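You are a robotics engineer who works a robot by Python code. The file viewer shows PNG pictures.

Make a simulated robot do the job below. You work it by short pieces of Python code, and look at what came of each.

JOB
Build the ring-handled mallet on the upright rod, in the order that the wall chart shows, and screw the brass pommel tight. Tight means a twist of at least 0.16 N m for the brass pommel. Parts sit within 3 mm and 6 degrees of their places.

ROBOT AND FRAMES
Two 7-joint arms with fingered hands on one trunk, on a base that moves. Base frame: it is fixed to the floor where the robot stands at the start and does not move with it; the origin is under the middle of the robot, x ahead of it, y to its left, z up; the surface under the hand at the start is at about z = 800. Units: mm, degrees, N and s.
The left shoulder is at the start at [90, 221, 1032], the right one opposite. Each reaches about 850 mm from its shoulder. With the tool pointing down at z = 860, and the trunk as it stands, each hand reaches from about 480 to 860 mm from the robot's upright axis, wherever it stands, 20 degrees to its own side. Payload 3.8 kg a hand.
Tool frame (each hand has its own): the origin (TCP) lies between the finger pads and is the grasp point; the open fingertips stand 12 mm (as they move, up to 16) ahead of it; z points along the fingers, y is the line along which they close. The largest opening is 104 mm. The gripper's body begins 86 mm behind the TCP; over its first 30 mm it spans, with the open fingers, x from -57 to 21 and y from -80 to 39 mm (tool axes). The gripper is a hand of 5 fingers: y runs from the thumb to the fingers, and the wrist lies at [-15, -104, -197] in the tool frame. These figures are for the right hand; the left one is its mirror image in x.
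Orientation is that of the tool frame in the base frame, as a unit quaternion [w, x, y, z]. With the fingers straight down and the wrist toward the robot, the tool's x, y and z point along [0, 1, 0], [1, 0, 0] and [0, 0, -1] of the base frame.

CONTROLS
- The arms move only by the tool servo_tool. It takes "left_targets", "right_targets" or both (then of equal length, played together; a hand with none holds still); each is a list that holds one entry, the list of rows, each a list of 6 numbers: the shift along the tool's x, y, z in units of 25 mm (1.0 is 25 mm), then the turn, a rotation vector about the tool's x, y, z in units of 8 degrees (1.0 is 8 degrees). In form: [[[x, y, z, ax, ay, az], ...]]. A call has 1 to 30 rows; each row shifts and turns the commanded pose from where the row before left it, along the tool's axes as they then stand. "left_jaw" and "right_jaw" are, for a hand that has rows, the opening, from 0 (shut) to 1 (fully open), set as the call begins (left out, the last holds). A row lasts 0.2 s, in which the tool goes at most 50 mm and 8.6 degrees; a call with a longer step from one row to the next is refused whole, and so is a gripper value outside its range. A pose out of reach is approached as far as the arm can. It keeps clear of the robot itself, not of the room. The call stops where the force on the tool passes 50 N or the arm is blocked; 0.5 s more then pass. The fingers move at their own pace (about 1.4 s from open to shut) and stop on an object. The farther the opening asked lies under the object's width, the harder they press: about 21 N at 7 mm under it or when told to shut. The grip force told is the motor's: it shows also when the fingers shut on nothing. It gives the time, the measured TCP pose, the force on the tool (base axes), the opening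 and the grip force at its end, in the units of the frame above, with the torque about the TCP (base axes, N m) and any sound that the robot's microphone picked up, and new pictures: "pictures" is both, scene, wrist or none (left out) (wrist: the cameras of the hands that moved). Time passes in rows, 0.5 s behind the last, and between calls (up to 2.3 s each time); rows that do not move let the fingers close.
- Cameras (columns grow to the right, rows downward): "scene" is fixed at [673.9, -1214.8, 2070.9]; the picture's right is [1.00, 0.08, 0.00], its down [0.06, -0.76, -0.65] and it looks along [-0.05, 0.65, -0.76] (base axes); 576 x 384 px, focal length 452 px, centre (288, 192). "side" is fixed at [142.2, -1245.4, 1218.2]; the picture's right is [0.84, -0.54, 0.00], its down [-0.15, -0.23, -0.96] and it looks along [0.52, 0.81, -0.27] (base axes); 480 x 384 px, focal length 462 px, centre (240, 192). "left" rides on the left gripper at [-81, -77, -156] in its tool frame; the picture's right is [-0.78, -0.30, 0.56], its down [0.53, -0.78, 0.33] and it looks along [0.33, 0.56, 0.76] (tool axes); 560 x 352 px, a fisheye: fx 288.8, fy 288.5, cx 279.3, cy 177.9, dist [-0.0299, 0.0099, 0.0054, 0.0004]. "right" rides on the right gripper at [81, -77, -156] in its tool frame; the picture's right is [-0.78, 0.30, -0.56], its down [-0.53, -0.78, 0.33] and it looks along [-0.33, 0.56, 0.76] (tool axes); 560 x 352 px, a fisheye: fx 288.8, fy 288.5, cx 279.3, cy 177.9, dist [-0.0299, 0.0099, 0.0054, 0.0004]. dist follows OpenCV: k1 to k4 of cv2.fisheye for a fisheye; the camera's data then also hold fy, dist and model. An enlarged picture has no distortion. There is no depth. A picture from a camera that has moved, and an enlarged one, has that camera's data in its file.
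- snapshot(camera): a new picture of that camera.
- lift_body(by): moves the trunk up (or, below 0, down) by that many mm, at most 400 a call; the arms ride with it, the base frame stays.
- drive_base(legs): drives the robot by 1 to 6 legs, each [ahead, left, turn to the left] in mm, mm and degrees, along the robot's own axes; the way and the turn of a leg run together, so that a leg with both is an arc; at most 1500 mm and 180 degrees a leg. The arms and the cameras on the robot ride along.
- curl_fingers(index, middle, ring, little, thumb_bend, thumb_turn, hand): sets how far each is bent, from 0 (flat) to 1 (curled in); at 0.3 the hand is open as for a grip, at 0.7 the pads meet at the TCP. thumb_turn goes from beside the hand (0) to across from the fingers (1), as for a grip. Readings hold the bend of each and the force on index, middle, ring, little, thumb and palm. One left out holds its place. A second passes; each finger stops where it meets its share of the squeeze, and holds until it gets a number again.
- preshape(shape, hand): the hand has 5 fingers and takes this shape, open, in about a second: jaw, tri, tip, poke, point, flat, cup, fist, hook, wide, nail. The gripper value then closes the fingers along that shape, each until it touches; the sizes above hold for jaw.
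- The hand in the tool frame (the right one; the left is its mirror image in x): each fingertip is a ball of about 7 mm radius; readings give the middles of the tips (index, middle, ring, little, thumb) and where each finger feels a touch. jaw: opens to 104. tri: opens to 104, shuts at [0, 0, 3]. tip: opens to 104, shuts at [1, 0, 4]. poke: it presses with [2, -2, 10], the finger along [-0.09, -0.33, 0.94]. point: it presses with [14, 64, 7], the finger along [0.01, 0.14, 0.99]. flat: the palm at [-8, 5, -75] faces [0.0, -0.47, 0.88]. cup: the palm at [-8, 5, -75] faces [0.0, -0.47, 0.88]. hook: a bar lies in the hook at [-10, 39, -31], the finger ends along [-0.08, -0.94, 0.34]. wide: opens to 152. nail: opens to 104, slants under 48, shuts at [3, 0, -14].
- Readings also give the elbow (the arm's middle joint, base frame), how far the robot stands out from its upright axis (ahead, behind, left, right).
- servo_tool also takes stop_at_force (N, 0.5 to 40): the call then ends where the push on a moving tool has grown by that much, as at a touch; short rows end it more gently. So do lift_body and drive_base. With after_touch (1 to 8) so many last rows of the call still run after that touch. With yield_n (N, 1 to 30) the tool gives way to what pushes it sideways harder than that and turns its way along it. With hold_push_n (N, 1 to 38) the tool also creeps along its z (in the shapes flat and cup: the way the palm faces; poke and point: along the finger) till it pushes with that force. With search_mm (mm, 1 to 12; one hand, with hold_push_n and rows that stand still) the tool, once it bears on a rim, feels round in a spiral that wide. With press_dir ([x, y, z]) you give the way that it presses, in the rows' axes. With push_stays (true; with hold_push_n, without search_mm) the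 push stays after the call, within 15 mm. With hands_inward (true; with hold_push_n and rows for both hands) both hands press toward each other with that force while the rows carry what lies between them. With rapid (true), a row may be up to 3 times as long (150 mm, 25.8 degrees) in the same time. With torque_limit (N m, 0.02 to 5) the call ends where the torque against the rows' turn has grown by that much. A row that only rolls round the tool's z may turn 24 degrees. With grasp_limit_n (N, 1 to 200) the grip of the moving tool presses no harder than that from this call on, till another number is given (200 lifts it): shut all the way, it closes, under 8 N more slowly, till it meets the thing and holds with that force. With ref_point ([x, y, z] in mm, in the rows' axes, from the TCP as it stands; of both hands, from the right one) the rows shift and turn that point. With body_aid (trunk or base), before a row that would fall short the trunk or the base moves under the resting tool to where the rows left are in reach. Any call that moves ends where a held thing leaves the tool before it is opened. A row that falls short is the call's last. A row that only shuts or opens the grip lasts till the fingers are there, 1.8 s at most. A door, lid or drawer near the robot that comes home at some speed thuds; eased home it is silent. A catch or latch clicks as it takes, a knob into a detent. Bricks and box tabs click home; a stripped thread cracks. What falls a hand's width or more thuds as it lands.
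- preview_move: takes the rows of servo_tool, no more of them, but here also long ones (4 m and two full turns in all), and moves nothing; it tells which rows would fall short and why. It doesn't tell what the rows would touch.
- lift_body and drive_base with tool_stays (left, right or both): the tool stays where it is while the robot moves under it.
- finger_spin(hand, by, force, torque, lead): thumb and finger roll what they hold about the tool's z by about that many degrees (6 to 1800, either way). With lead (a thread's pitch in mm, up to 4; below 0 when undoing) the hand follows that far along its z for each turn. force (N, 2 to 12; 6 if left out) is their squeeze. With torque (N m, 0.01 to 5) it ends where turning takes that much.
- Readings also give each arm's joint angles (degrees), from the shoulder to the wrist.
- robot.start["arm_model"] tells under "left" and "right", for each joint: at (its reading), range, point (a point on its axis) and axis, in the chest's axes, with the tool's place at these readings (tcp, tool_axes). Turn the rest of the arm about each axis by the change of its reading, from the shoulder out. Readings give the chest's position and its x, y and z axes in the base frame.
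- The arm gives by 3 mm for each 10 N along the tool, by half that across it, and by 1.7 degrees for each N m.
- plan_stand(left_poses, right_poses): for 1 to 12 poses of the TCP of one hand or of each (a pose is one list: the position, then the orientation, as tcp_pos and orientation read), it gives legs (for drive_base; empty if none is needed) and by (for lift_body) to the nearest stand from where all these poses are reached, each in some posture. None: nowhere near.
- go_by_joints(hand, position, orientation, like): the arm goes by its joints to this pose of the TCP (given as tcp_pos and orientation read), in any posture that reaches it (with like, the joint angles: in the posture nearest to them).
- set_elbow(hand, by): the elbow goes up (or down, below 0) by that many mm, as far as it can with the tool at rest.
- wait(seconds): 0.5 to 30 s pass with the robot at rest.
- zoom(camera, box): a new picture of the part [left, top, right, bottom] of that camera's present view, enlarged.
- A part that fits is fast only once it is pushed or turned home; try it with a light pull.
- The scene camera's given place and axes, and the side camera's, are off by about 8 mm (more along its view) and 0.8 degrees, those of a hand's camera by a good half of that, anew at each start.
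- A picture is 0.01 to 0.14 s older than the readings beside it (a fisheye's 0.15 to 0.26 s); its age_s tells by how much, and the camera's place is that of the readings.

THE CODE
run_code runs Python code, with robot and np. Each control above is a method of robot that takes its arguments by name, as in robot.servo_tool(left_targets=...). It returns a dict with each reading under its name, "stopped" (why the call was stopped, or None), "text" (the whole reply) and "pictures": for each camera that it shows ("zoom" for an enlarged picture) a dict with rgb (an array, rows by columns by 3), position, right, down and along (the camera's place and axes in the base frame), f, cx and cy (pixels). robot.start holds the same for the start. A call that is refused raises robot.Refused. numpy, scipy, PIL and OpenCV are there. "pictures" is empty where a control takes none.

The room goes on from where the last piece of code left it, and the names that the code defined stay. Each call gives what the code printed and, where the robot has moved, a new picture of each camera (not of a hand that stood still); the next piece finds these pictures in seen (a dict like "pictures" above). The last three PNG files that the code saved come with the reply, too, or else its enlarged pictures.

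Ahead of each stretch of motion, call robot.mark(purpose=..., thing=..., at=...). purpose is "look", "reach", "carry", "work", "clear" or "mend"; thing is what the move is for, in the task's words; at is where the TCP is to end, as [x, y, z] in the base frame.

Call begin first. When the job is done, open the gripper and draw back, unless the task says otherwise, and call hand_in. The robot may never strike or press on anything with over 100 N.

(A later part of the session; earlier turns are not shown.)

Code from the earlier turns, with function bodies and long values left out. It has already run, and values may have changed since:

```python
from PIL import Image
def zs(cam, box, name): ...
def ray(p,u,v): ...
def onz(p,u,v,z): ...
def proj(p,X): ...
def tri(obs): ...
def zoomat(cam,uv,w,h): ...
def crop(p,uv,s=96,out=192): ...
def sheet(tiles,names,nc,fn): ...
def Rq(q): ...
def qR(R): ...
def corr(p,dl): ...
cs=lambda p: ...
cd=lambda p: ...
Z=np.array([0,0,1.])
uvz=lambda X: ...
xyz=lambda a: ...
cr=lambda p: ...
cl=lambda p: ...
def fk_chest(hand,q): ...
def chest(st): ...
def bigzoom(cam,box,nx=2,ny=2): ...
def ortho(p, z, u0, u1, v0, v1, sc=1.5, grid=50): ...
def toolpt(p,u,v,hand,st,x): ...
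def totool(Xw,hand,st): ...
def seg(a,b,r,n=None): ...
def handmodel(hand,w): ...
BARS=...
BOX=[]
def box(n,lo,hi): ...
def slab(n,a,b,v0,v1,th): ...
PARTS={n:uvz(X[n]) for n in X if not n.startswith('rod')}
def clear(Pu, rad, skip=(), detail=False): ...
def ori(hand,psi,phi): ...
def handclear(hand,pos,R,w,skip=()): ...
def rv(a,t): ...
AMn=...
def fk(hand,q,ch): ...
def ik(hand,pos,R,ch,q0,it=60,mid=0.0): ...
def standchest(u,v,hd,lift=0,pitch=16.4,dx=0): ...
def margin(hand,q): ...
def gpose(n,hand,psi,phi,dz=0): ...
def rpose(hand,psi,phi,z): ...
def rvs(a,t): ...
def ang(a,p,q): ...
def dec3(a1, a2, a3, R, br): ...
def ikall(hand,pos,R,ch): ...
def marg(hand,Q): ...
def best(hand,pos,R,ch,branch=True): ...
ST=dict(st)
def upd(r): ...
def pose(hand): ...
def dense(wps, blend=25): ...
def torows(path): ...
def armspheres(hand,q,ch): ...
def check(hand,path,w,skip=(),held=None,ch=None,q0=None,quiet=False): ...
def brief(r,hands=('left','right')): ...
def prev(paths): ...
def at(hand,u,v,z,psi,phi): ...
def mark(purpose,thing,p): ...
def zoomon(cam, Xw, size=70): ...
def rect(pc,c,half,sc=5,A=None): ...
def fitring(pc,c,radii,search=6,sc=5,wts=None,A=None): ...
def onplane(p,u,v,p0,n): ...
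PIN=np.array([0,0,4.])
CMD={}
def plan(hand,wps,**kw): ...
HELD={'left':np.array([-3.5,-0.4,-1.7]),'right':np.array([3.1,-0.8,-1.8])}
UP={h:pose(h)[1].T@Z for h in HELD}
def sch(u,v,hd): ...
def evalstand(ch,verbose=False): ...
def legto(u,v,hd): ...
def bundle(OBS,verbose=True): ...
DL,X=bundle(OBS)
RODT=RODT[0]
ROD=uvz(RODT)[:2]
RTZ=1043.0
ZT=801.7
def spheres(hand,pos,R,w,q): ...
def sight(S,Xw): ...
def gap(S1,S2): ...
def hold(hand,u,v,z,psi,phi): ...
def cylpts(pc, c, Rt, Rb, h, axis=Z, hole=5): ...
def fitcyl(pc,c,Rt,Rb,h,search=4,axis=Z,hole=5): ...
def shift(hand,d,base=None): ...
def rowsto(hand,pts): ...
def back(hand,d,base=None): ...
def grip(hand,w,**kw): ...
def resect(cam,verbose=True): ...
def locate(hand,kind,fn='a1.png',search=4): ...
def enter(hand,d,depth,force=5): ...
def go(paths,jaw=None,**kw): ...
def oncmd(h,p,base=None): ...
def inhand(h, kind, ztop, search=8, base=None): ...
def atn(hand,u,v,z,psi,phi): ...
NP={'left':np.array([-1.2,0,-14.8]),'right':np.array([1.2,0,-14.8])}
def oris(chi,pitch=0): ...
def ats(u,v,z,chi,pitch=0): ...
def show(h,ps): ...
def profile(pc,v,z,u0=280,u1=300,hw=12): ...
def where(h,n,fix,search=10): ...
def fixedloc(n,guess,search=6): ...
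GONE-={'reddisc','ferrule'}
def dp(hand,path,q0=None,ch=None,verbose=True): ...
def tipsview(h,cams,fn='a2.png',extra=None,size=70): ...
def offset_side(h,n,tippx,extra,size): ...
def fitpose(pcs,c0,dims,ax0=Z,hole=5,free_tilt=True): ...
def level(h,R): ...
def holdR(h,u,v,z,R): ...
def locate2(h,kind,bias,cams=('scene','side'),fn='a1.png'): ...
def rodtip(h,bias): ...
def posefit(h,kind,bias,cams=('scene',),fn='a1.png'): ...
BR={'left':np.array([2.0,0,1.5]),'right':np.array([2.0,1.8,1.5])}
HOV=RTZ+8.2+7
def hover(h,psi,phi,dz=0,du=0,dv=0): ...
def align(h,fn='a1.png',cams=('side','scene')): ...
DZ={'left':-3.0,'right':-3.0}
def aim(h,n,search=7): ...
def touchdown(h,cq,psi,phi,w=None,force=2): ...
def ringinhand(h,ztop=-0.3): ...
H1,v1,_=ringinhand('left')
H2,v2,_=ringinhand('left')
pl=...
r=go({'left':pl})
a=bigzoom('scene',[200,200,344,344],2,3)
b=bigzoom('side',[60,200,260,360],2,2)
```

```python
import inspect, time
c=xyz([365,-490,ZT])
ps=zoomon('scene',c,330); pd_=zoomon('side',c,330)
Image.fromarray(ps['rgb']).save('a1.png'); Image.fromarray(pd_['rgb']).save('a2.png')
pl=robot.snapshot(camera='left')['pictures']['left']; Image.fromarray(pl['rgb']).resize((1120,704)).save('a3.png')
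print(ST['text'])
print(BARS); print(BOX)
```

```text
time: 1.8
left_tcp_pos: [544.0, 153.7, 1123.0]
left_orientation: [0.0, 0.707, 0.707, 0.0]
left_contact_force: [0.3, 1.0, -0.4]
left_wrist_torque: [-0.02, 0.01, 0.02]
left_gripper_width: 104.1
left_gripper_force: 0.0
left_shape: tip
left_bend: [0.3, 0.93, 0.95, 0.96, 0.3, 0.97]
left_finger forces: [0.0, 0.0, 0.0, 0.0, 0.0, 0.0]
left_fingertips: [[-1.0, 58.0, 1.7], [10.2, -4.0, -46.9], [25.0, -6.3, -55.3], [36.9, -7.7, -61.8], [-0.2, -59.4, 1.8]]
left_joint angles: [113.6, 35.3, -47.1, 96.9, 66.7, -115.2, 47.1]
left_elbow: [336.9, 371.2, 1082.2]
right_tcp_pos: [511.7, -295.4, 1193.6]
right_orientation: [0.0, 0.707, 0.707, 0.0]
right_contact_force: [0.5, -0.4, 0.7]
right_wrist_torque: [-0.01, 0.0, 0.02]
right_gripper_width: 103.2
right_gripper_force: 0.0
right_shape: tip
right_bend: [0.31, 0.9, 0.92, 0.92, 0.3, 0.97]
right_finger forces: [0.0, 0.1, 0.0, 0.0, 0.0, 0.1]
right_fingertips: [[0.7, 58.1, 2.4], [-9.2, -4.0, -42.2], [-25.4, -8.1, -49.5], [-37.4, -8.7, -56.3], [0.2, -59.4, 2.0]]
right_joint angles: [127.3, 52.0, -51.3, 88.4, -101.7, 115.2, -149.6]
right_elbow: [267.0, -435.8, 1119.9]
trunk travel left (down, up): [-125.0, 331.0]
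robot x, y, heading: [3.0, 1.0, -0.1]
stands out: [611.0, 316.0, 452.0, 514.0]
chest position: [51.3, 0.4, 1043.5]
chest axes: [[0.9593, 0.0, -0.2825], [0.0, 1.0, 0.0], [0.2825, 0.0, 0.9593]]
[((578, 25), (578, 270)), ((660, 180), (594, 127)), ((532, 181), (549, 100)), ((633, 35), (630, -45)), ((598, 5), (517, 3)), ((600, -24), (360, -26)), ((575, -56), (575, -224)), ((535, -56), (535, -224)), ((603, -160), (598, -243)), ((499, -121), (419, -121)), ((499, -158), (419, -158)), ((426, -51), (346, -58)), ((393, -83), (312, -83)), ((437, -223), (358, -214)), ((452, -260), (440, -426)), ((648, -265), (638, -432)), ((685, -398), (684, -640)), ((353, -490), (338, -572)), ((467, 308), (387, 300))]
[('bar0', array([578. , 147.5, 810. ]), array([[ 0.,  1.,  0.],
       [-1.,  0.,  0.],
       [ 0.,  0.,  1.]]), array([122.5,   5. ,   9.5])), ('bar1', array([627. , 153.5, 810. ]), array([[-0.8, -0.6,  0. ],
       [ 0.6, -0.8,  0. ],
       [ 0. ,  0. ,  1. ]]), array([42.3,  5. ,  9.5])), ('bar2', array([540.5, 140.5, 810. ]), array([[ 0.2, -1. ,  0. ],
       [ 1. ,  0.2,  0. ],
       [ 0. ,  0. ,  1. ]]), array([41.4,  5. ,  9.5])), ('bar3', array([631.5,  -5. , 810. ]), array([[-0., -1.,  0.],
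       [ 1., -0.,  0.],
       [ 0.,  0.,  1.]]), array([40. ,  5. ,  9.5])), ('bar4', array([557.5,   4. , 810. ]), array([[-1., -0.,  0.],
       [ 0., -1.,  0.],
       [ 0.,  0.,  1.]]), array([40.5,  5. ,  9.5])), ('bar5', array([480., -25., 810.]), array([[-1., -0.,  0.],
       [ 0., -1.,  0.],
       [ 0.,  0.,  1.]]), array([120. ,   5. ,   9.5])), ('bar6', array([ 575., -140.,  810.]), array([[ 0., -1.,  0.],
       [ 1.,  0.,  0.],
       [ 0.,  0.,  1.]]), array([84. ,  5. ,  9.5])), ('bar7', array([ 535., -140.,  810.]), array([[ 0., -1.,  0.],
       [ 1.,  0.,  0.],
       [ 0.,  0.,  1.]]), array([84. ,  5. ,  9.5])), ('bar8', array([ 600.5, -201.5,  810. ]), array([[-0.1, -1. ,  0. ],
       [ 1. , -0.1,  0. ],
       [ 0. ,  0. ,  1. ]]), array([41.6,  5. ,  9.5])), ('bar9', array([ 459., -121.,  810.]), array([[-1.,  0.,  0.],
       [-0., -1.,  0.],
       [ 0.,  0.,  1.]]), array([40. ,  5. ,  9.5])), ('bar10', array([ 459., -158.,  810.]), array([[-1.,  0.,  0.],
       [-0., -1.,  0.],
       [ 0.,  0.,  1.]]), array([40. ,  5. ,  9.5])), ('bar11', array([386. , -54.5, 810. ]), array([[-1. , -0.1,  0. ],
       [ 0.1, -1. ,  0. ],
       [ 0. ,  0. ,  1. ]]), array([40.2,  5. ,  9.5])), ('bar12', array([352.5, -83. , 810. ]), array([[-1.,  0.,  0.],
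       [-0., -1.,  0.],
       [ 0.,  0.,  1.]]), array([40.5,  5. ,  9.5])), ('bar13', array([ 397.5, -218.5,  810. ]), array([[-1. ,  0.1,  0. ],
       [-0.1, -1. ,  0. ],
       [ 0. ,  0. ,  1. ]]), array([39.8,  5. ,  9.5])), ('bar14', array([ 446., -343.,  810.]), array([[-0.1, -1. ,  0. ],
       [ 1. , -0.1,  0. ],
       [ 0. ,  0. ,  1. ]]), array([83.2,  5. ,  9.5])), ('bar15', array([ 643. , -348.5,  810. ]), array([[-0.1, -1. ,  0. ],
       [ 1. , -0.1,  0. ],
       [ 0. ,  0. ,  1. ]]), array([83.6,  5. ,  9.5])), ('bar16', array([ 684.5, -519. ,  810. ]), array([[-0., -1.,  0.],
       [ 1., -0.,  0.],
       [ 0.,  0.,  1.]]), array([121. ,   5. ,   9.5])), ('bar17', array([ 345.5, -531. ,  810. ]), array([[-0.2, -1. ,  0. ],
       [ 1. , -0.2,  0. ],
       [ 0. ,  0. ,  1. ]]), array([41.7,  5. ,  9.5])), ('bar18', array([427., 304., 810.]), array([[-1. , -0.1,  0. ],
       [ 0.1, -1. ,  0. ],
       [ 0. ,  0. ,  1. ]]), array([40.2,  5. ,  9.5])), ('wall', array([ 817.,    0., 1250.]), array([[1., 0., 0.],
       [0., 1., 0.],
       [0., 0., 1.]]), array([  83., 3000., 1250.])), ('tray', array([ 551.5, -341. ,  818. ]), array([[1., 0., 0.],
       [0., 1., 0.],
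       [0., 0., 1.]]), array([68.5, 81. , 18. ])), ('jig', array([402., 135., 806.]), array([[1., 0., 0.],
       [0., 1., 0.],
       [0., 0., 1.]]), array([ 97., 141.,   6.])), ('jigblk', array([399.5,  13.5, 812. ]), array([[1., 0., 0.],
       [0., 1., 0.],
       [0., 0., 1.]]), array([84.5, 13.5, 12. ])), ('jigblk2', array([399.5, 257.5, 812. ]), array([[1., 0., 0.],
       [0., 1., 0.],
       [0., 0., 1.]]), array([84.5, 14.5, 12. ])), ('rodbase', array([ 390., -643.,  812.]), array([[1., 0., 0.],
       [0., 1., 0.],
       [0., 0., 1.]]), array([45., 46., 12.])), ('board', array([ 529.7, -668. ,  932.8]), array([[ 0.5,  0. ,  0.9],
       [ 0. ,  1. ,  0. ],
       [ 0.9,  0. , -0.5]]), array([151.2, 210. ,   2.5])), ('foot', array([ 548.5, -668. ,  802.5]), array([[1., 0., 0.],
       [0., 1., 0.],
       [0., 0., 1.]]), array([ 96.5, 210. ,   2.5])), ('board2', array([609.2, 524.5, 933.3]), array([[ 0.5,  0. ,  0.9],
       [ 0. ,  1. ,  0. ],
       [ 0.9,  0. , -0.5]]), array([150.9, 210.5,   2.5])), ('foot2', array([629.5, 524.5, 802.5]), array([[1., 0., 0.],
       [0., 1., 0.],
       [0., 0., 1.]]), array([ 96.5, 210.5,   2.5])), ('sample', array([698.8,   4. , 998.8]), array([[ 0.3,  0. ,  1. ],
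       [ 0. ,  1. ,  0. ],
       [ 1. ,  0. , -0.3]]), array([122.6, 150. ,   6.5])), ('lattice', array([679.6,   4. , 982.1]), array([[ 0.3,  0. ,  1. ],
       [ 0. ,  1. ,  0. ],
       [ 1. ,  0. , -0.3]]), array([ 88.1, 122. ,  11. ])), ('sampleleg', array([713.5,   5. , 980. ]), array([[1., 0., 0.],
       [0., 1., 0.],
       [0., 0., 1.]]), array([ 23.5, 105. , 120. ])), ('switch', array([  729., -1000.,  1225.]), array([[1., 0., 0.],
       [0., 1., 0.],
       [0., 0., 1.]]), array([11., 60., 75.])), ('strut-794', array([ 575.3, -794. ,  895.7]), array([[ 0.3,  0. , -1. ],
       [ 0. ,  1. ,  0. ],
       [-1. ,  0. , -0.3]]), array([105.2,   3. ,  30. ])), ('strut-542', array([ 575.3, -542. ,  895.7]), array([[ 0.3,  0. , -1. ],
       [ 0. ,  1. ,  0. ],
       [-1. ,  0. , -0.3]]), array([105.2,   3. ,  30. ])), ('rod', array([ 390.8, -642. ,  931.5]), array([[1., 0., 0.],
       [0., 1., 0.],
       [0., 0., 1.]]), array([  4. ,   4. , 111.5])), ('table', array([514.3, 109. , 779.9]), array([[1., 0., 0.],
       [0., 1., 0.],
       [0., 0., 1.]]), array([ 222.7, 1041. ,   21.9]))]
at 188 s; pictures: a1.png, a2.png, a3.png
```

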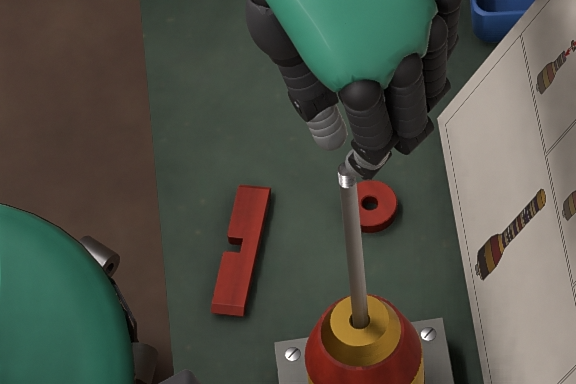

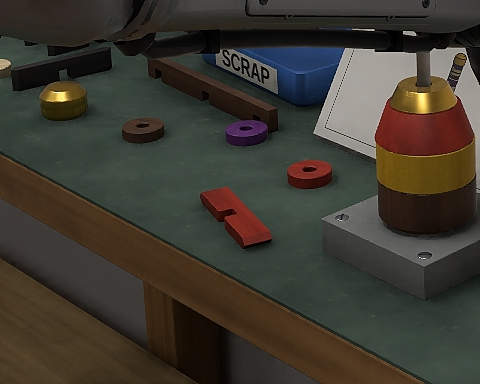

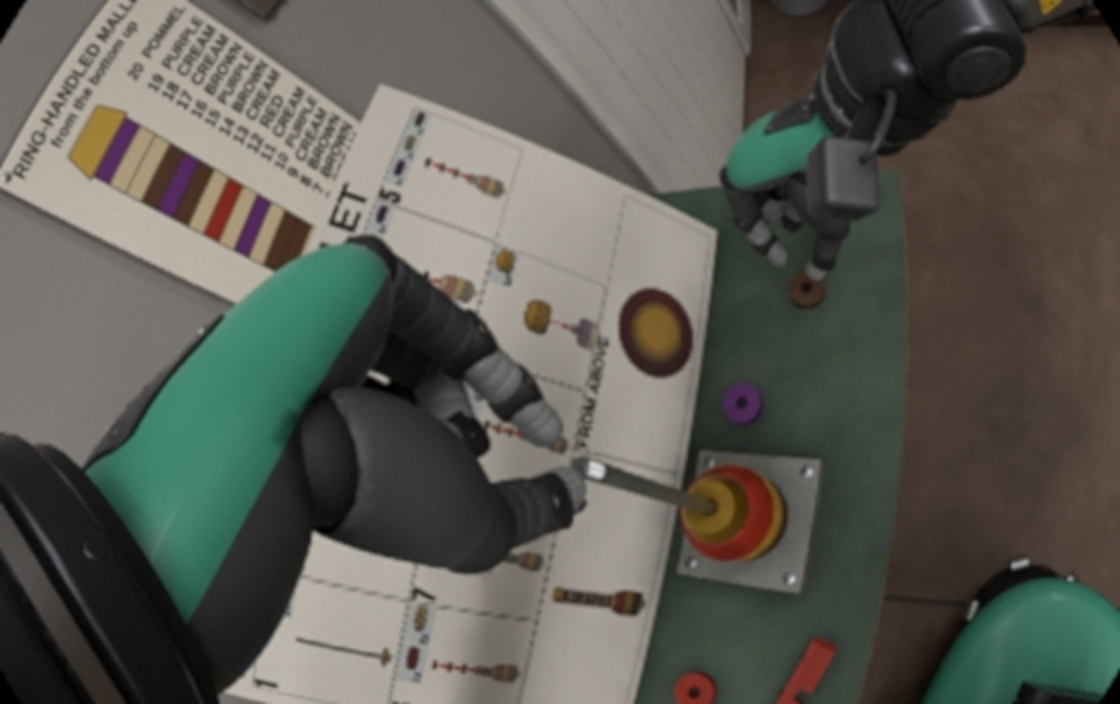

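```python
print({k:ST[k] for k in ST})
ps=corr(zoomon('scene',xyz([335,-528,ZT+4]),130),DL['scene']); pd_=corr(zoomon('side',xyz([335,-528,ZT+4]),130),DL['side'])
Image.fromarray(ps['rgb']).resize((1152,768),Image.BICUBIC).save('a1.png'); Image.fromarray(pd_['rgb']).resize((960,768),Image.BICUBIC).save('a2.png')
p3=corr(zoomon('side',xyz([420,-420,ZT+4]),130),DL['side']); Image.fromarray(p3['rgb']).resize((960,768),Image.BICUBIC).save('a3.png')
```

```text
{'stopped': 'stopped in row 19 (left hand): the held thing left the tool; the commanded pose is now the measured one', 'text': 'time: 1.8\nleft_tcp_pos: [544.0, 153.7, 1123.0]\nleft_orientation: [0.0, 0.707, 0.707, 0.0]\nleft_contact_force: [0.3, 1.0, -0.4]\nleft_wrist_torque: [-0.02, 0.01, 0.02]\nleft_gripper_width: 104.1\nleft_gripper_force: 0.0\nleft_shape: tip\nleft_bend: [0.3, 0.93, 0.95, 0.96, 0.3, 0.97]\nleft_finger forces: [0.0, 0.0, 0.0, 0.0, 0.0, 0.0]\nleft_fingertips: [[-1.0, 58.0, 1.7], [10.2, -4.0, -46.9], [25.0, -6.3, -55.3], [36.9, -7.7, -61.8], [-0.2, -59.4, 1.8]]\nleft_joint angles: [113.6, 35.3, -47.1, 96.9, 66.7, -115.2, 47.1]\nleft_elbow: [336.9, 371.2, 1082.2]\nright_tcp_pos: [511.7, -295.4, 1193.6]\nright_orientation: [0.0, 0.707, 0.707, 0.0]\nright_contact_force: [0.5, -0.4, 0.7]\nright_wrist_torque: [-0.01, 0.0, 0.02]\nright_gripper_width: 103.2\nright_gripper_force: 0.0\nright_shape: tip\nright_bend: [0.31, 0.9, 0.92, 0.92, 0.3, 0.97]\nright_finger forces: [0.0, 0.1, 0.0, 0.0, 0.0, 0.1]\nright_fingertips: [[0.7, 58.1, 2.4], [-9.2, -4.0, -42.2], [-25.4, -8.1, -49.5], [-37.4, -8.7, -56.3], [0.2, -59.4, 2.0]]\nright_joint angles: [127.3, 52.0, -51.3, 88.4, -101.7, 115.2, -149.6]\nright_elbow: [267.0, -435.8, 1119.9]\ntrunk travel left (down, up): [-125.0, 331.0]\nrobot x, y, heading: [3.0, 1.0, -0.1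]\nstands out: [611.0, 316.0, 452.0, 514.0]\nchest position: [51.3, 0.4, 1043.5]\nchest axes: [[0.9593, 0.0, -0.2825], [0.0, 1.0, 0.0], [0.2825, 0.0, 0.9593]]', 'time': 187.8, 'left_tcp_pos': [534.3, -525.7, 1060.9], 'left_orientation': [0.001, 0.908, 0.418, 0.002], 'left_contact_force': [-1.4, 0.4, 1.3], 'left_wrist_torque': [-0.02, -0.04, 0.01], 'left_gripper_width': 14.1, 'left_gripper_force': 0.1, 'left_shape': 'tip', 'left_bend': [0.64, 0.93, 0.95, 0.96, 0.66, 1.0], 'left_finger forces': [0.0, 0.0, 0.1, 0.0, 0.0, 0.1], 'left_fingertips': [[-1.3, 15.1, 4.8], [9.2, -3.6, -46.8], [25.0, -7.5, -55.2], [36.4, -8.2, -61.8], [0.6, -14.5, 2.4]], 'left_joint angles': [91.9, -2.4, -69.6, 82.4, 57.7, -81.1, 39.5], 'left_elbow': [396.1, -144.0, 1151.1], 'right_tcp_pos': [556.7, -708.1, 851.0], 'right_orientation': [-0.079, 0.75, 0.651, 0.09], 'right_contact_force': [-0.3, -0.3, -0.6], 'right_wrist_torque': [0.0, -0.04, -0.02], 'right_gripper_width': 16.6, 'right_gripper_force': 0.0, 'right_shape': 'tip', 'right_bend': [0.63, 0.93, 0.95, 0.96, 0.64, 1.0], 'right_finger forces': [0.1, 0.0, 0.0, 0.1, 0.0, 0.1], 'right_fingertips': [[1.0, 15.3, 4.4], [-8.7, -4.0, -47.9], [-24.9, -7.0, -56.2], [-35.9, -7.7, -61.2], [0.3, -15.7, 3.5]], 'right_joint angles': [20.9, 84.3, -31.6, 106.5, -111.8, 37.0, -140.5], 'right_elbow': [139.5, -835.4, 1128.8], 'trunk travel left (down, up)': [-243.0, 213.0], 'robot x, y, heading': [57.4, -323.1, -0.0], 'stands out': [540.0, 348.0, 318.0, 574.0], 'chest position': [65.5, -325.6, 1170.1], 'chest axes': [[0.9927, 0.0001, -0.1204], [-0.0001, 1.0, 0.0001], [0.1204, -0.0001, 0.9927]], 'pictures': {}, "left joints allow a turn about the tool's z of": [80.0, -70.0], "right joints allow a turn about the tool's z of": [330.0, -10.0], 'left_mean force': [0.1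, 0.0, -0.17], 'left_touch': [[-2.0, 14.5, 4.6], None, None, None, [0.3, -15.1, 3.3]], 'right_mean force': [0.0, 0.12, 0.06], 'right_touch': [[1.2, 9.2, 4.7], None, None, None, None], 'stopped in row 4 (left hand)': "the force on the tool changed by as much as was asked; the commanded pose now lies on the row's line, as far along as the tool got", 'stopped in row 6 (right hand)': "the force on the tool changed by as much as was asked; the commanded pose now lies on the row's line, as far along as the tool got", 'stopped in row 2 (right hand)': 'the held thing left the tool; the commanded pose is now the measured one', 'stopped in row 5 (left hand)': 'the held thing left the tool; the commanded pose is now the measured one', 'stopped in row 9 (right hand)': "the force on the tool changed by as much as was asked; the commanded pose now lies on the row's line, as far along as the tool got", 'stopped in row 7 (left hand)': "the force on the tool changed by as much as was asked; the commanded pose now lies on the row's line, as far along as the tool got", 'heard': 'thud', 'stopped in row 19 (left hand)': 'the held thing left the tool; the commanded pose is now the measured one'}
at 188 s; pictures: a1.png, a2.png, a3.png
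```

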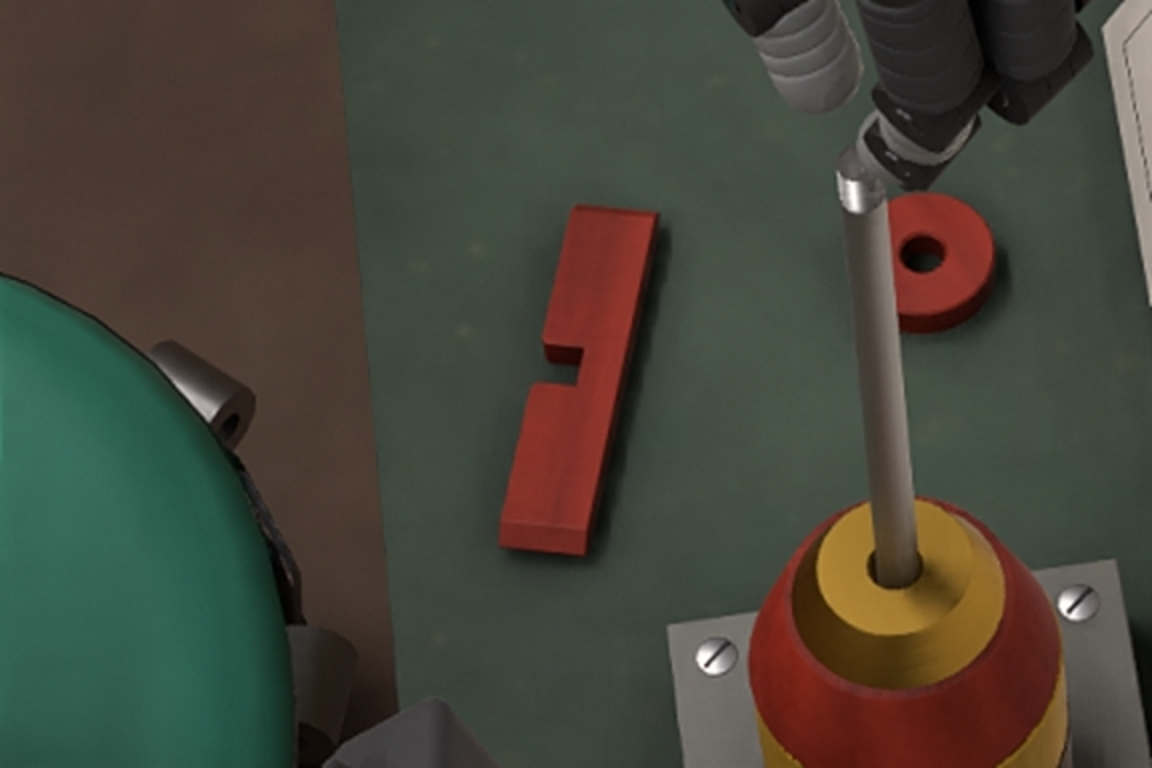

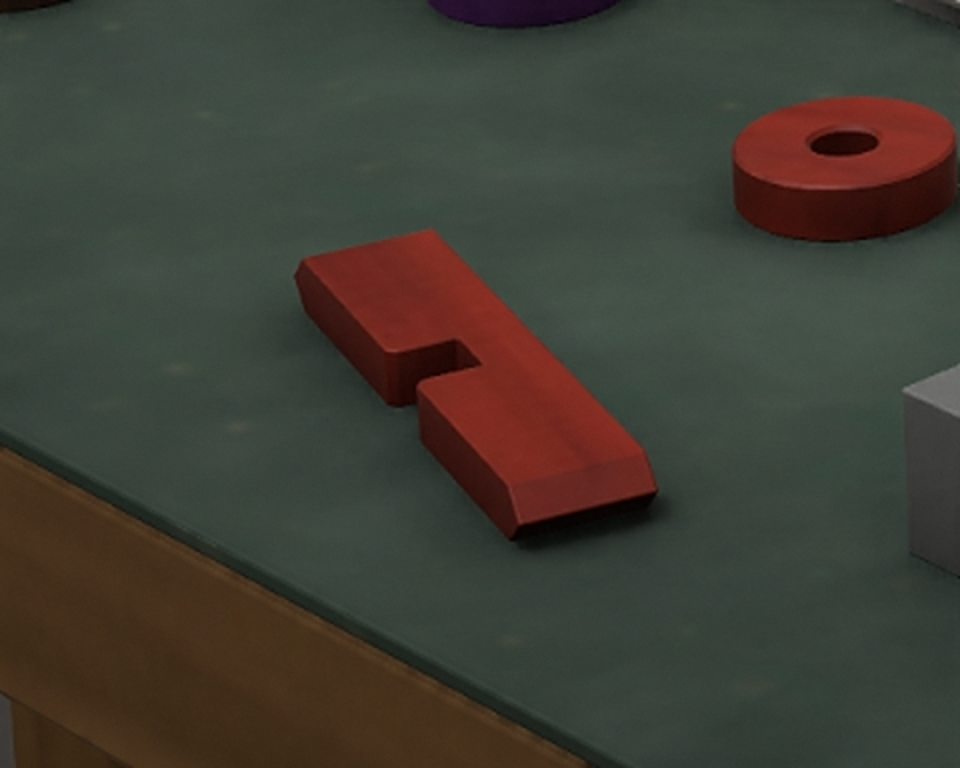

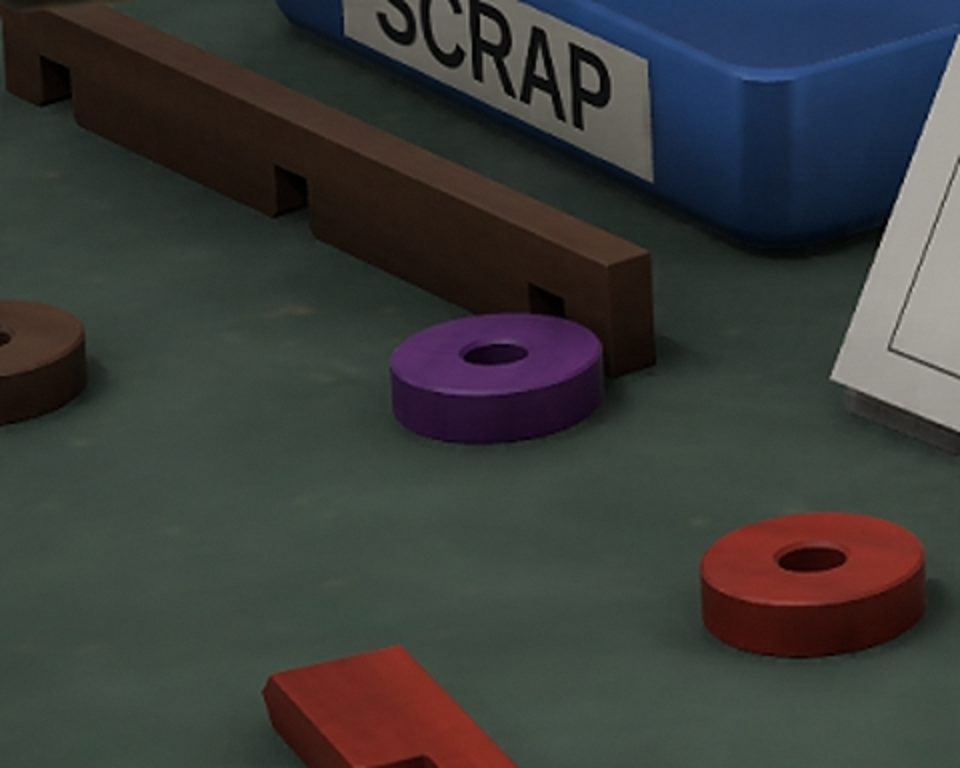

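```python
S_=[(306,260),(433,229),(642,446),(510,482),(388,352),(462,342),(483,365),(420,380),(515,528),(657,492)]
C_=[(575,208),(658,214),(588,528),(503,518),(544,344),(584,348),(578,387),(532,383),(500,546),(586,554)]
for a,b in zip(S_,C_):
    Xk,e=tri([(pd_,a[0]/2-.25,a[1]/2-.25),(ps,b[0]/2-.25,b[1]/2-.25)]); print(uvz(Xk),e, uvz(onz(pd_,a[0]/2-.25,a[1]/2-.25,ZT+8)))
print(uvz(onz(pd_,390/2,405/2,ZT)),uvz(onz(pd_,422/2,443/2,ZT)))
cuv,s_,vis=fitcyl(p3,onz(p3,497/2,354/2,ZT+8.2),15,15,8.2,4); P3=onz(p3,*cuv,ZT+8.2); print('P3',uvz(P3),s_)
for a in [(610,266),(650,251),(608,375),(655,362)]: print(uvz(onz(p3,a[0]/2,a[1]/2,ZT+(18 if a[1]<300 else 0))))
print(NP,PIN,DZ,BR,HELD,HOV)
```

```text
[ 337.5 -487.5  809.1] [0.1, 0.1] [ 336.7 -488.5  809.7]
[ 354.3 -491.8  809.1] [0.1, 0.1] [ 353.5 -492.8  809.7]
[ 332.6 -564.2  810. ] [0.4, 0.4] [ 333.  -563.1  809.7]
[ 316.1 -559.2  809.7] [0.1, 0.1] [ 316.1 -559.1  809.7]
[ 327.8 -519.3  809.6] [0.5, 0.5] [ 327.6 -518.7  809.7]
[ 336.2 -522.1  809.3] [0.2, 0.2] [ 335.7 -523.1  809.7]
[ 333.7 -530.7  809.5] [0.4, 0.4] [ 333.5 -530.5  809.7]
[ 324.9 -529.2  810.3] [0.0, 0.0] [ 325.6 -528.2  809.7]
[ 314.6 -562.5  805.1] [0.4, 0.4] [ 309.2 -569.4  809.7]
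[ 331.7 -567.6  805.5] [0.2, 0.2] [ 326.5 -574.3  809.7]
[ 328.4 -517.4  801.7] [ 324.7 -529.2  801.7]
P3 [ 422.4 -421.3  809.9] 0.7792909022658226
[ 439.  -427.1  819.7]
[ 446.5 -426.7  819.7]
[ 440.  -424.   801.7]
[ 447.7 -425.1  801.7]
{'left': array([ -1.2,   0. , -14.8]), 'right': array([  1.2,   0. , -14.8])} [0. 0. 4.] {'left': -3.0, 'right': -3.0} {'left': array([2. , 0. , 1.5]), 'right': array([2. , 1.8, 1.5])} {'left': array([-0.7, -0.1,  4.3]), 'right': array([11.6, -5.8, 11.3])} 1058.2
at 188 s; pictures: none, as the robot has not moved
```

```python
X['P3']=P3; PARTS['P3']=uvz(P3); GONE.discard('P3') if isinstance(GONE,set) else GONE.remove('P3')
# the lying bar and the measured end of the brown bar
def setbox(name,c,A,h):
    for i,b in enumerate(BOX):
        if b[0]==name: BOX[i]=(name,np.array(c,float),np.array(A,float),np.array(h,float)); return
    BOX.append((name,np.array(c,float),np.array(A,float),np.array(h,float)))
def barbox(name,a,b,hw,z0,z1):
    a=np.array(a,float);b=np.array(b,float);d=(b-a)/np.linalg.norm(b-a); setbox(name,[*(a+b)/2,(z0+z1)/2],[[*d,0],[-d[1],d[0],0],[0,0,1]],[np.linalg.norm(b-a)/2,hw,(z1-z0)/2])
barbox('bar17',(346.8,-486.5),(323.2,-565),9,ZT,ZT+8); barbox('bar14',(452,-260),(443,-426.5),4.5,ZT,ZT+18)
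print(GONE,{k:np.round(v,1).tolist() for k,v in PARTS.items()})
ch=chest(ST)
for phi in (0,12,24):
    print(phi,[ (psi,int(best('right',*atn('right',370.7,-819.5,809,psi,phi),ch)[0])) for psi in range(-40,100,10)])
    print(' rod top',[ (psi,int(best('right',*atn('right',390,-642,1065,psi,phi),ch)[0])) for psi in range(-40,100,10)])
    print(' rod low',[ (psi,int(best('right',*atn('right',390,-642,930,psi,phi),ch)[0])) for psi in range(-40,100,10)])
    print(' L P3',[ (psi,int(best('left',*atn('left',422,-421,809,psi,phi),ch)[0])) for psi in range(-120,130,15)])
    print(' L rod top',[ (psi,int(best('left',*atn('left',390,-642,1065,psi,phi),ch)[0])) for psi in range(-120,130,15)])
    print(' L rod low',[ (psi,int(best('left',*atn('left',390,-642,920,psi,phi),ch)[0])) for psi in range(-120,130,15)])
print(AMn['left']['rg'],AMn['right']['rg'])
```

```text
{'yellow', 'browndisc', 'ferrule', 'reddisc'} {'B1': [370.7, -819.5, 810.0], 'B2': [689.5, -856.8, 809.9], 'B3': [374.9, -363.2, 809.9], 'B4': [467.7, -75.4, 809.9], 'C1': [691.2, -705.7, 809.9], 'C2': [364.1, -165.0, 809.9], 'C3': [686.5, -277.2, 810.0], 'C4': [690.2, -338.5, 810.0], 'C5': [523.4, 268.7, 810.0], 'C6': [530.6, 46.3, 809.9], 'P1': [413.5, -726.9, 810.0], 'P2': [684.7, -789.1, 810.0], 'P3': [422.4, -421.3, 809.9], 'P4': [613.9, 73.7, 809.9], 'R1': [406.4, -511.2, 810.0], 'browndisc': [647.5, 235.1, 825.7], 'ferrule': [294.6, -450.2, 813.1], 'reddisc': [297.9, -708.8, 823.8], 'yellow': [659.8, -190.8, 826.3], 'pommel': [360.2, -282.0, 825.1], 'stack': [390.8, -642.3, 908.5]}
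0 [(-40, 21), (-30, 23), (-20, 28), (-10, 31), (0, 19), (10, 27), (20, 35), (30, 45), (40, 57), (50, 60), (60, 54), (70, 47), (80, 40), (90, 34)]
 rod top [(-40, 19), (-30, 18), (-20, 17), (-10, 18), (0, 19), (10, 21), (20, 6), (30, 2), (40, 12), (50, 24), (60, 34), (70, 43), (80, 39), (90, 34)]
 rod low [(-40, 18), (-30, 17), (-20, 16), (-10, 17), (0, 18), (10, 20), (20, 12), (30, 15), (40, 20), (50, 27), (60, 39), (70, 44), (80, 47), (90, 43)]
 L P3 [(-120, 56), (-105, 50), (-90, 43), (-75, 38), (-60, 33), (-45, 31), (-30, 30), (-15, 31), (0, 32), (15, 28), (30, 25), (45, 21), (60, 14), (75, 7), (90, 2), (105, -1), (120, 5)]
 L rod top [(-120, 16), (-105, 22), (-90, 25), (-75, 26), (-60, 25), (-45, 22), (-30, 18), (-15, 13), (0, 6), (15, 0), (30, -1), (45, -1), (60, -1), (75, -1), (90, -1), (105, -1), (120, -1)]
 L rod low [(-120, 17), (-105, 22), (-90, 25), (-75, 26), (-60, 25), (-45, 22), (-30, 18), (-15, 13), (0, 7), (15, 0), (30, -1), (45, -1), (60, -1), (75, -1), (90, -1), (105, -1), (120, -1)]
12 [(-40, 21), (-30, 31), (-20, 36), (-10, 16), (0, 22), (10, 28), (20, 40), (30, 49), (40, 55), (50, 48), (60, 41), (70, 35), (80, 28), (90, 22)]
 rod top [(-40, 15), (-30, 15), (-20, 16), (-10, 19), (0, 22), (10, 16), (20, 3), (30, 5), (40, 16), (50, 27), (60, 35), (70, 36), (80, 31), (90, 26)]
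 rod low [(-40, 14), (-30, 14), (-20, 16), (-10, 18), (0, 21), (10, 18), (20, 8), (30, 12), (40, 21), (50, 33), (60, 41), (70, 44), (80, 39), (90, 35)]
 L P3 [(-120, 46), (-105, 55), (-90, 53), (-75, 45), (-60, 38), (-45, 33), (-30, 29), (-15, 28), (0, 29), (15, 32), (30, 23), (45, 15), (60, 7), (75, 0), (90, -1), (105, 6), (120, 13)]
 L rod top [(-120, 4), (-105, 16), (-90, 23), (-75, 27), (-60, 28), (-45, 28), (-30, 25), (-15, 20), (0, 15), (15, 8), (30, 1), (45, -1), (60, -1), (75, -1), (90, -1), (105, -1), (120, -1)]
 L rod low [(-120, 4), (-105, 17), (-90, 23), (-75, 27), (-60, 28), (-45, 28), (-30, 25), (-15, 20), (0, 15), (15, 8), (30, 1), (45, -1), (60, -1), (75, -1), (90, -1), (105, -1), (120, -1)]
24 [(-40, 29), (-30, 42), (-20, 15), (-10, 18), (0, 27), (10, 37), (20, 46), (30, 51), (40, 43), (50, 34), (60, 24), (70, -1), (80, -1), (90, -1)]
 rod top [(-40, 11), (-30, 13), (-20, 16), (-10, 20), (0, 25), (10, 13), (20, 2), (30, 10), (40, 20), (50, 28), (60, 34), (70, 29), (80, 23), (90, 17)]
 rod low [(-40, 11), (-30, 13), (-20, 17), (-10, 21), (0, 25), (10, 5), (20, 7), (30, 19), (40, 27), (50, 36), (60, 42), (70, 37), (80, 31), (90, 26)]
 L P3 [(-120, 37), (-105, 45), (-90, 54), (-75, 54), (-60, 45), (-45, 37), (-30, 31), (-15, 27), (0, 26), (15, 27), (30, 27), (45, 19), (60, 12), (75, 7), (90, 11), (105, 13), (120, 11)]
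 L rod top [(-120, -1), (-105, 7), (-90, 20), (-75, 27), (-60, 31), (-45, 33), (-30, 31), (-15, 27), (0, 22), (15, 15), (30, 8), (45, 0), (60, -1), (75, -1), (90, -1), (105, -1), (120, -1)]
 L rod low [(-120, -1), (-105, 5), (-90, 20), (-75, 27), (-60, 31), (-45, 32), (-30, 31), (-15, 27), (0, 22), (15, 15), (30, 8), (45, 0), (60, -1), (75, -1), (90, -1), (105, -1), (120, -1)]
[[ -66.  170.]
 [ -23.  147.]
 [-147.  147.]
 [   2.  144.]
 [-164.  164.]
 [-115.  115.]
 [-172.  172.]] [[ -66.  170.]
 [ -23.  147.]
 [-147.  147.]
 [   2.  144.]
 [-164.  164.]
 [-115.  115.]
 [-172.  172.]]
at 188 s; pictures: none, as the robot has not moved
```

```python
h='right'; psi,phi=-15,24
cq=uvz(X['B1'])-BR[h]
pth=plan(h,[atn(h,cq[0],cq[1],823,psi,phi)],n=4); prev({h:pth})
mark('reach','brown ring',pth[-1][0])
r=upd(robot.preshape(shape='nail',hand=h)); brief(r,(h,))
r=go({h:pth+[pth[-1]]*2},{h:42})
print(ST['right_fingertips'],ST['right_bend'])
c=X['B1']+8*Z
pa=zoomon('side',c+10*Z,150); pb=zoomon('left',c,110); pc_=zoomon('right',c,110)
Image.fromarray(pa['rgb']).resize((960,768),Image.BICUBIC).save('a1.png'); Image.fromarray(pb['rgb']).resize((700,700),Image.BICUBIC).save('a2.png'); Image.fromarray(pc_['rgb']).resize((700,700),Image.BICUBIC).save('a3.png')
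```

```text
preview: every row is in reach
right fingertips at the last pose, as now bent (base frame): [[573.0, -700.0, 808.0], [553.0, -729.0, 851.0], [550.0, -747.0, 852.0], [549.0, -759.0, 852.0], [542.0, -700.0, 808.0]]
t 189.1 stopped None []
right pinch uvz [ 366.3 -822.1  847.1] F [-0.7, 0.4, 0.2] T [-0.04, 0.05, 0.02] w 97.3 gf 0.0 ff [0.0, 0.0, 0.0, 0.1, 0.1, 0.1] q [21.0, 84.0, -32.0, 106.0, -112.0, 37.0, -140.0] elbow [ -69.7 -844.1 1128.8]
t 190.9 stopped None []
right pinch uvz [ 369.5 -816.3  807.6] F [-0.5, -0.1, 0.4] T [-0.01, -0.05, 0.01] w 42.1 gf 0.1 ff [0.0, 0.0, 0.1, 0.0, 0.0, 0.0] q [18.0, 78.0, -32.0, 96.0, -85.0, 31.0, -172.0] elbow [ -63.8 -838.2 1096.4]
  err right [-0.9 -1.2  2.3] [-0.51, 0.07, -0.46]
[[1.9, 28.4, -12.8], [-9.0, -3.8, -47.0], [-24.9, -7.0, -56.2], [-37.5, -8.0, -62.0], [1.2, -30.3, -14.2]] [0.63, 0.93, 0.95, 0.96, 0.41, 1.0]
at 191 s; pictures: scene, right, left, side, a1.png, a2.png, a3.png
```

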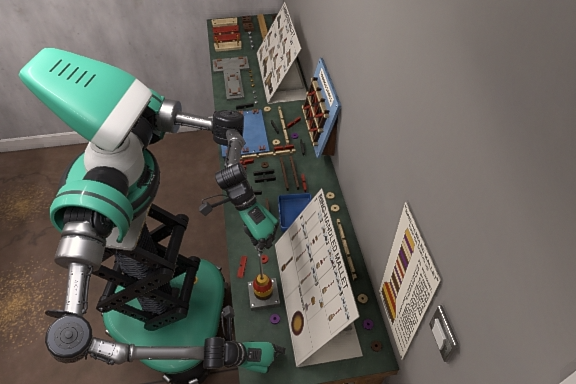

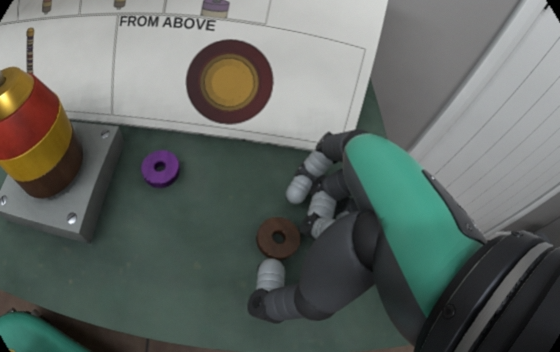

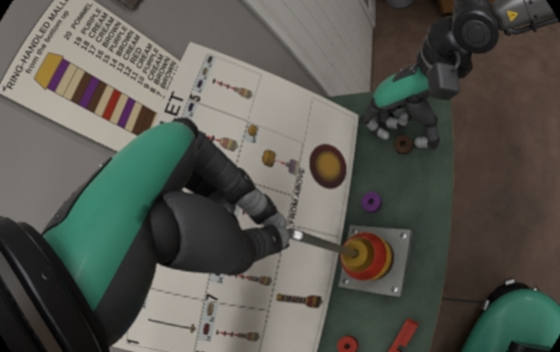

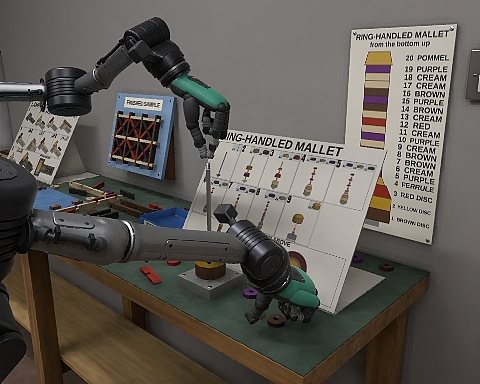

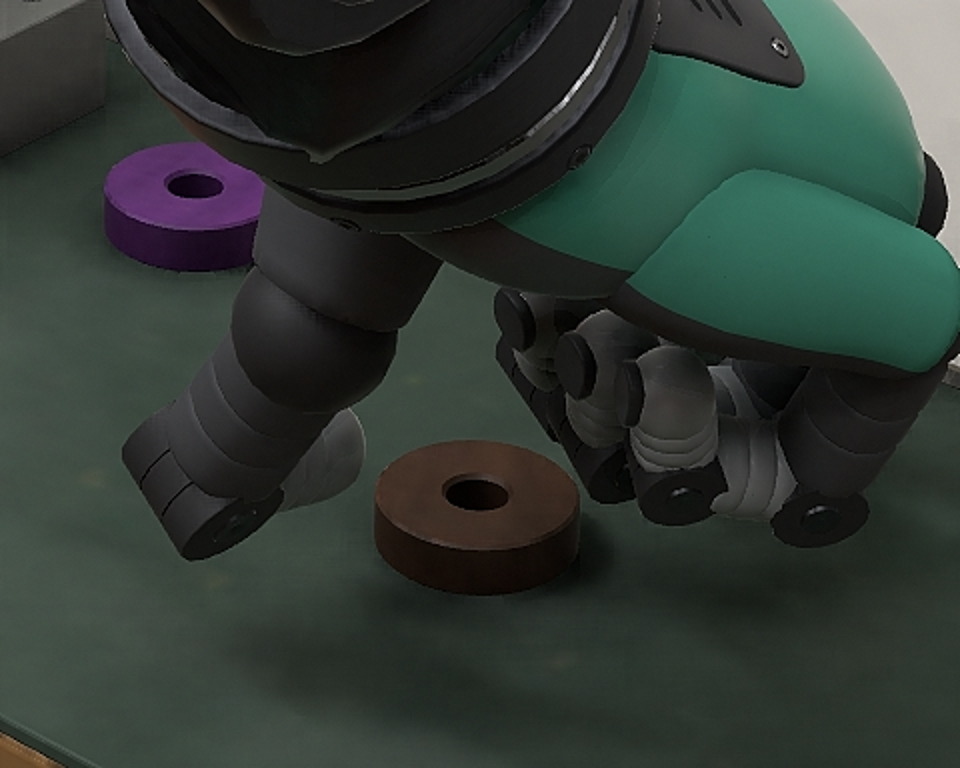

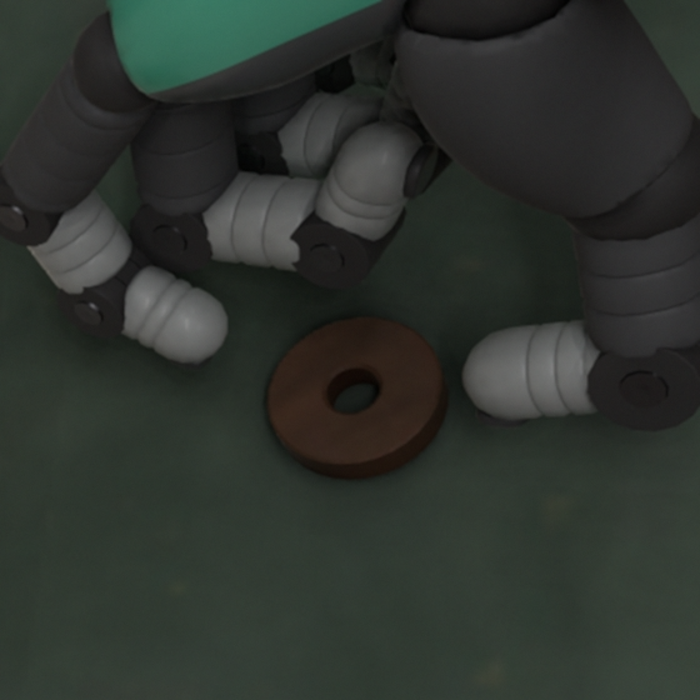

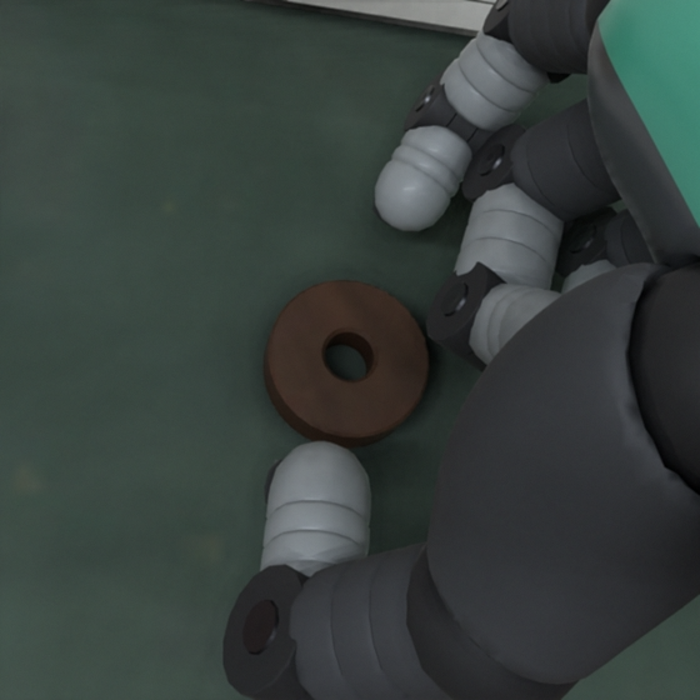

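```python
h='right'; psi,phi=-20,2
cq=uvz(X['B1'])-BR[h]
pth=plan(h,[atn(h,cq[0],cq[1],815,psi,phi)],n=4)+[atn(h,cq[0],cq[1],815-2.5*k,psi,phi) for k in range(1,5)]
mark('reach','brown ring',pth[-1][0])
r=go({h:pth},stop_at_force=2.5)
print('NP cmd',uvz(CMD[h][0]+CMD[h][1]@NP[h]),ST['right_fingertips'],r.get('right_touch'),r.get('right_mean force'))
c=X['B1']
pa=zoomon('side',c+5*Z,120); pb=zoomon('left',c,90); cq2,vis,s_=aim(h,'B1')
Image.fromarray(pa['rgb']).resize((960,768),Image.BICUBIC).save('a1.png'); Image.fromarray(pb['rgb']).resize((700,700),Image.BICUBIC).save('a2.png'); Image.fromarray(vis).save('a3.png')
```

```text
t 193.5 stopped stopped in row 8 (right hand): the force on the tool changed by as much as was asked; the commanded pose now lies on the row's line, as far along as the tool got []
right pinch uvz [ 367.5 -822.7  789.8] F [-0.2, 0.0, 1.6] T [-0.01, -0.07, -0.01] w 42.2 gf 0.0 ff [2.2, 0.0, 0.1, 0.1, 0.1, 0.0] q [23.0, 75.0, -36.0, 105.0, -134.0, 44.0, -136.0] elbow [ -53.6 -834.6 1082.8]
  err right [-0.9 -0.8  3.6] [0.08, 0.17, -0.52]
NP cmd [ 368.7 -821.3  808.6] [[2.3, 28.4, -14.2], [-9.0, -3.8, -47.0], [-24.9, -7.0, -56.2], [-37.5, -8.0, -62.0], [1.2, -29.3, -15.0]] [[5.4, 23.9, -6.3], None, None, None, None] None
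aim right B1 [ 369.7 -821.6  807. ] map diff [-1. -2. -3.] score 0.85
at 194 s; pictures: scene, right, side, a1.png, a2.png, a3.png
```

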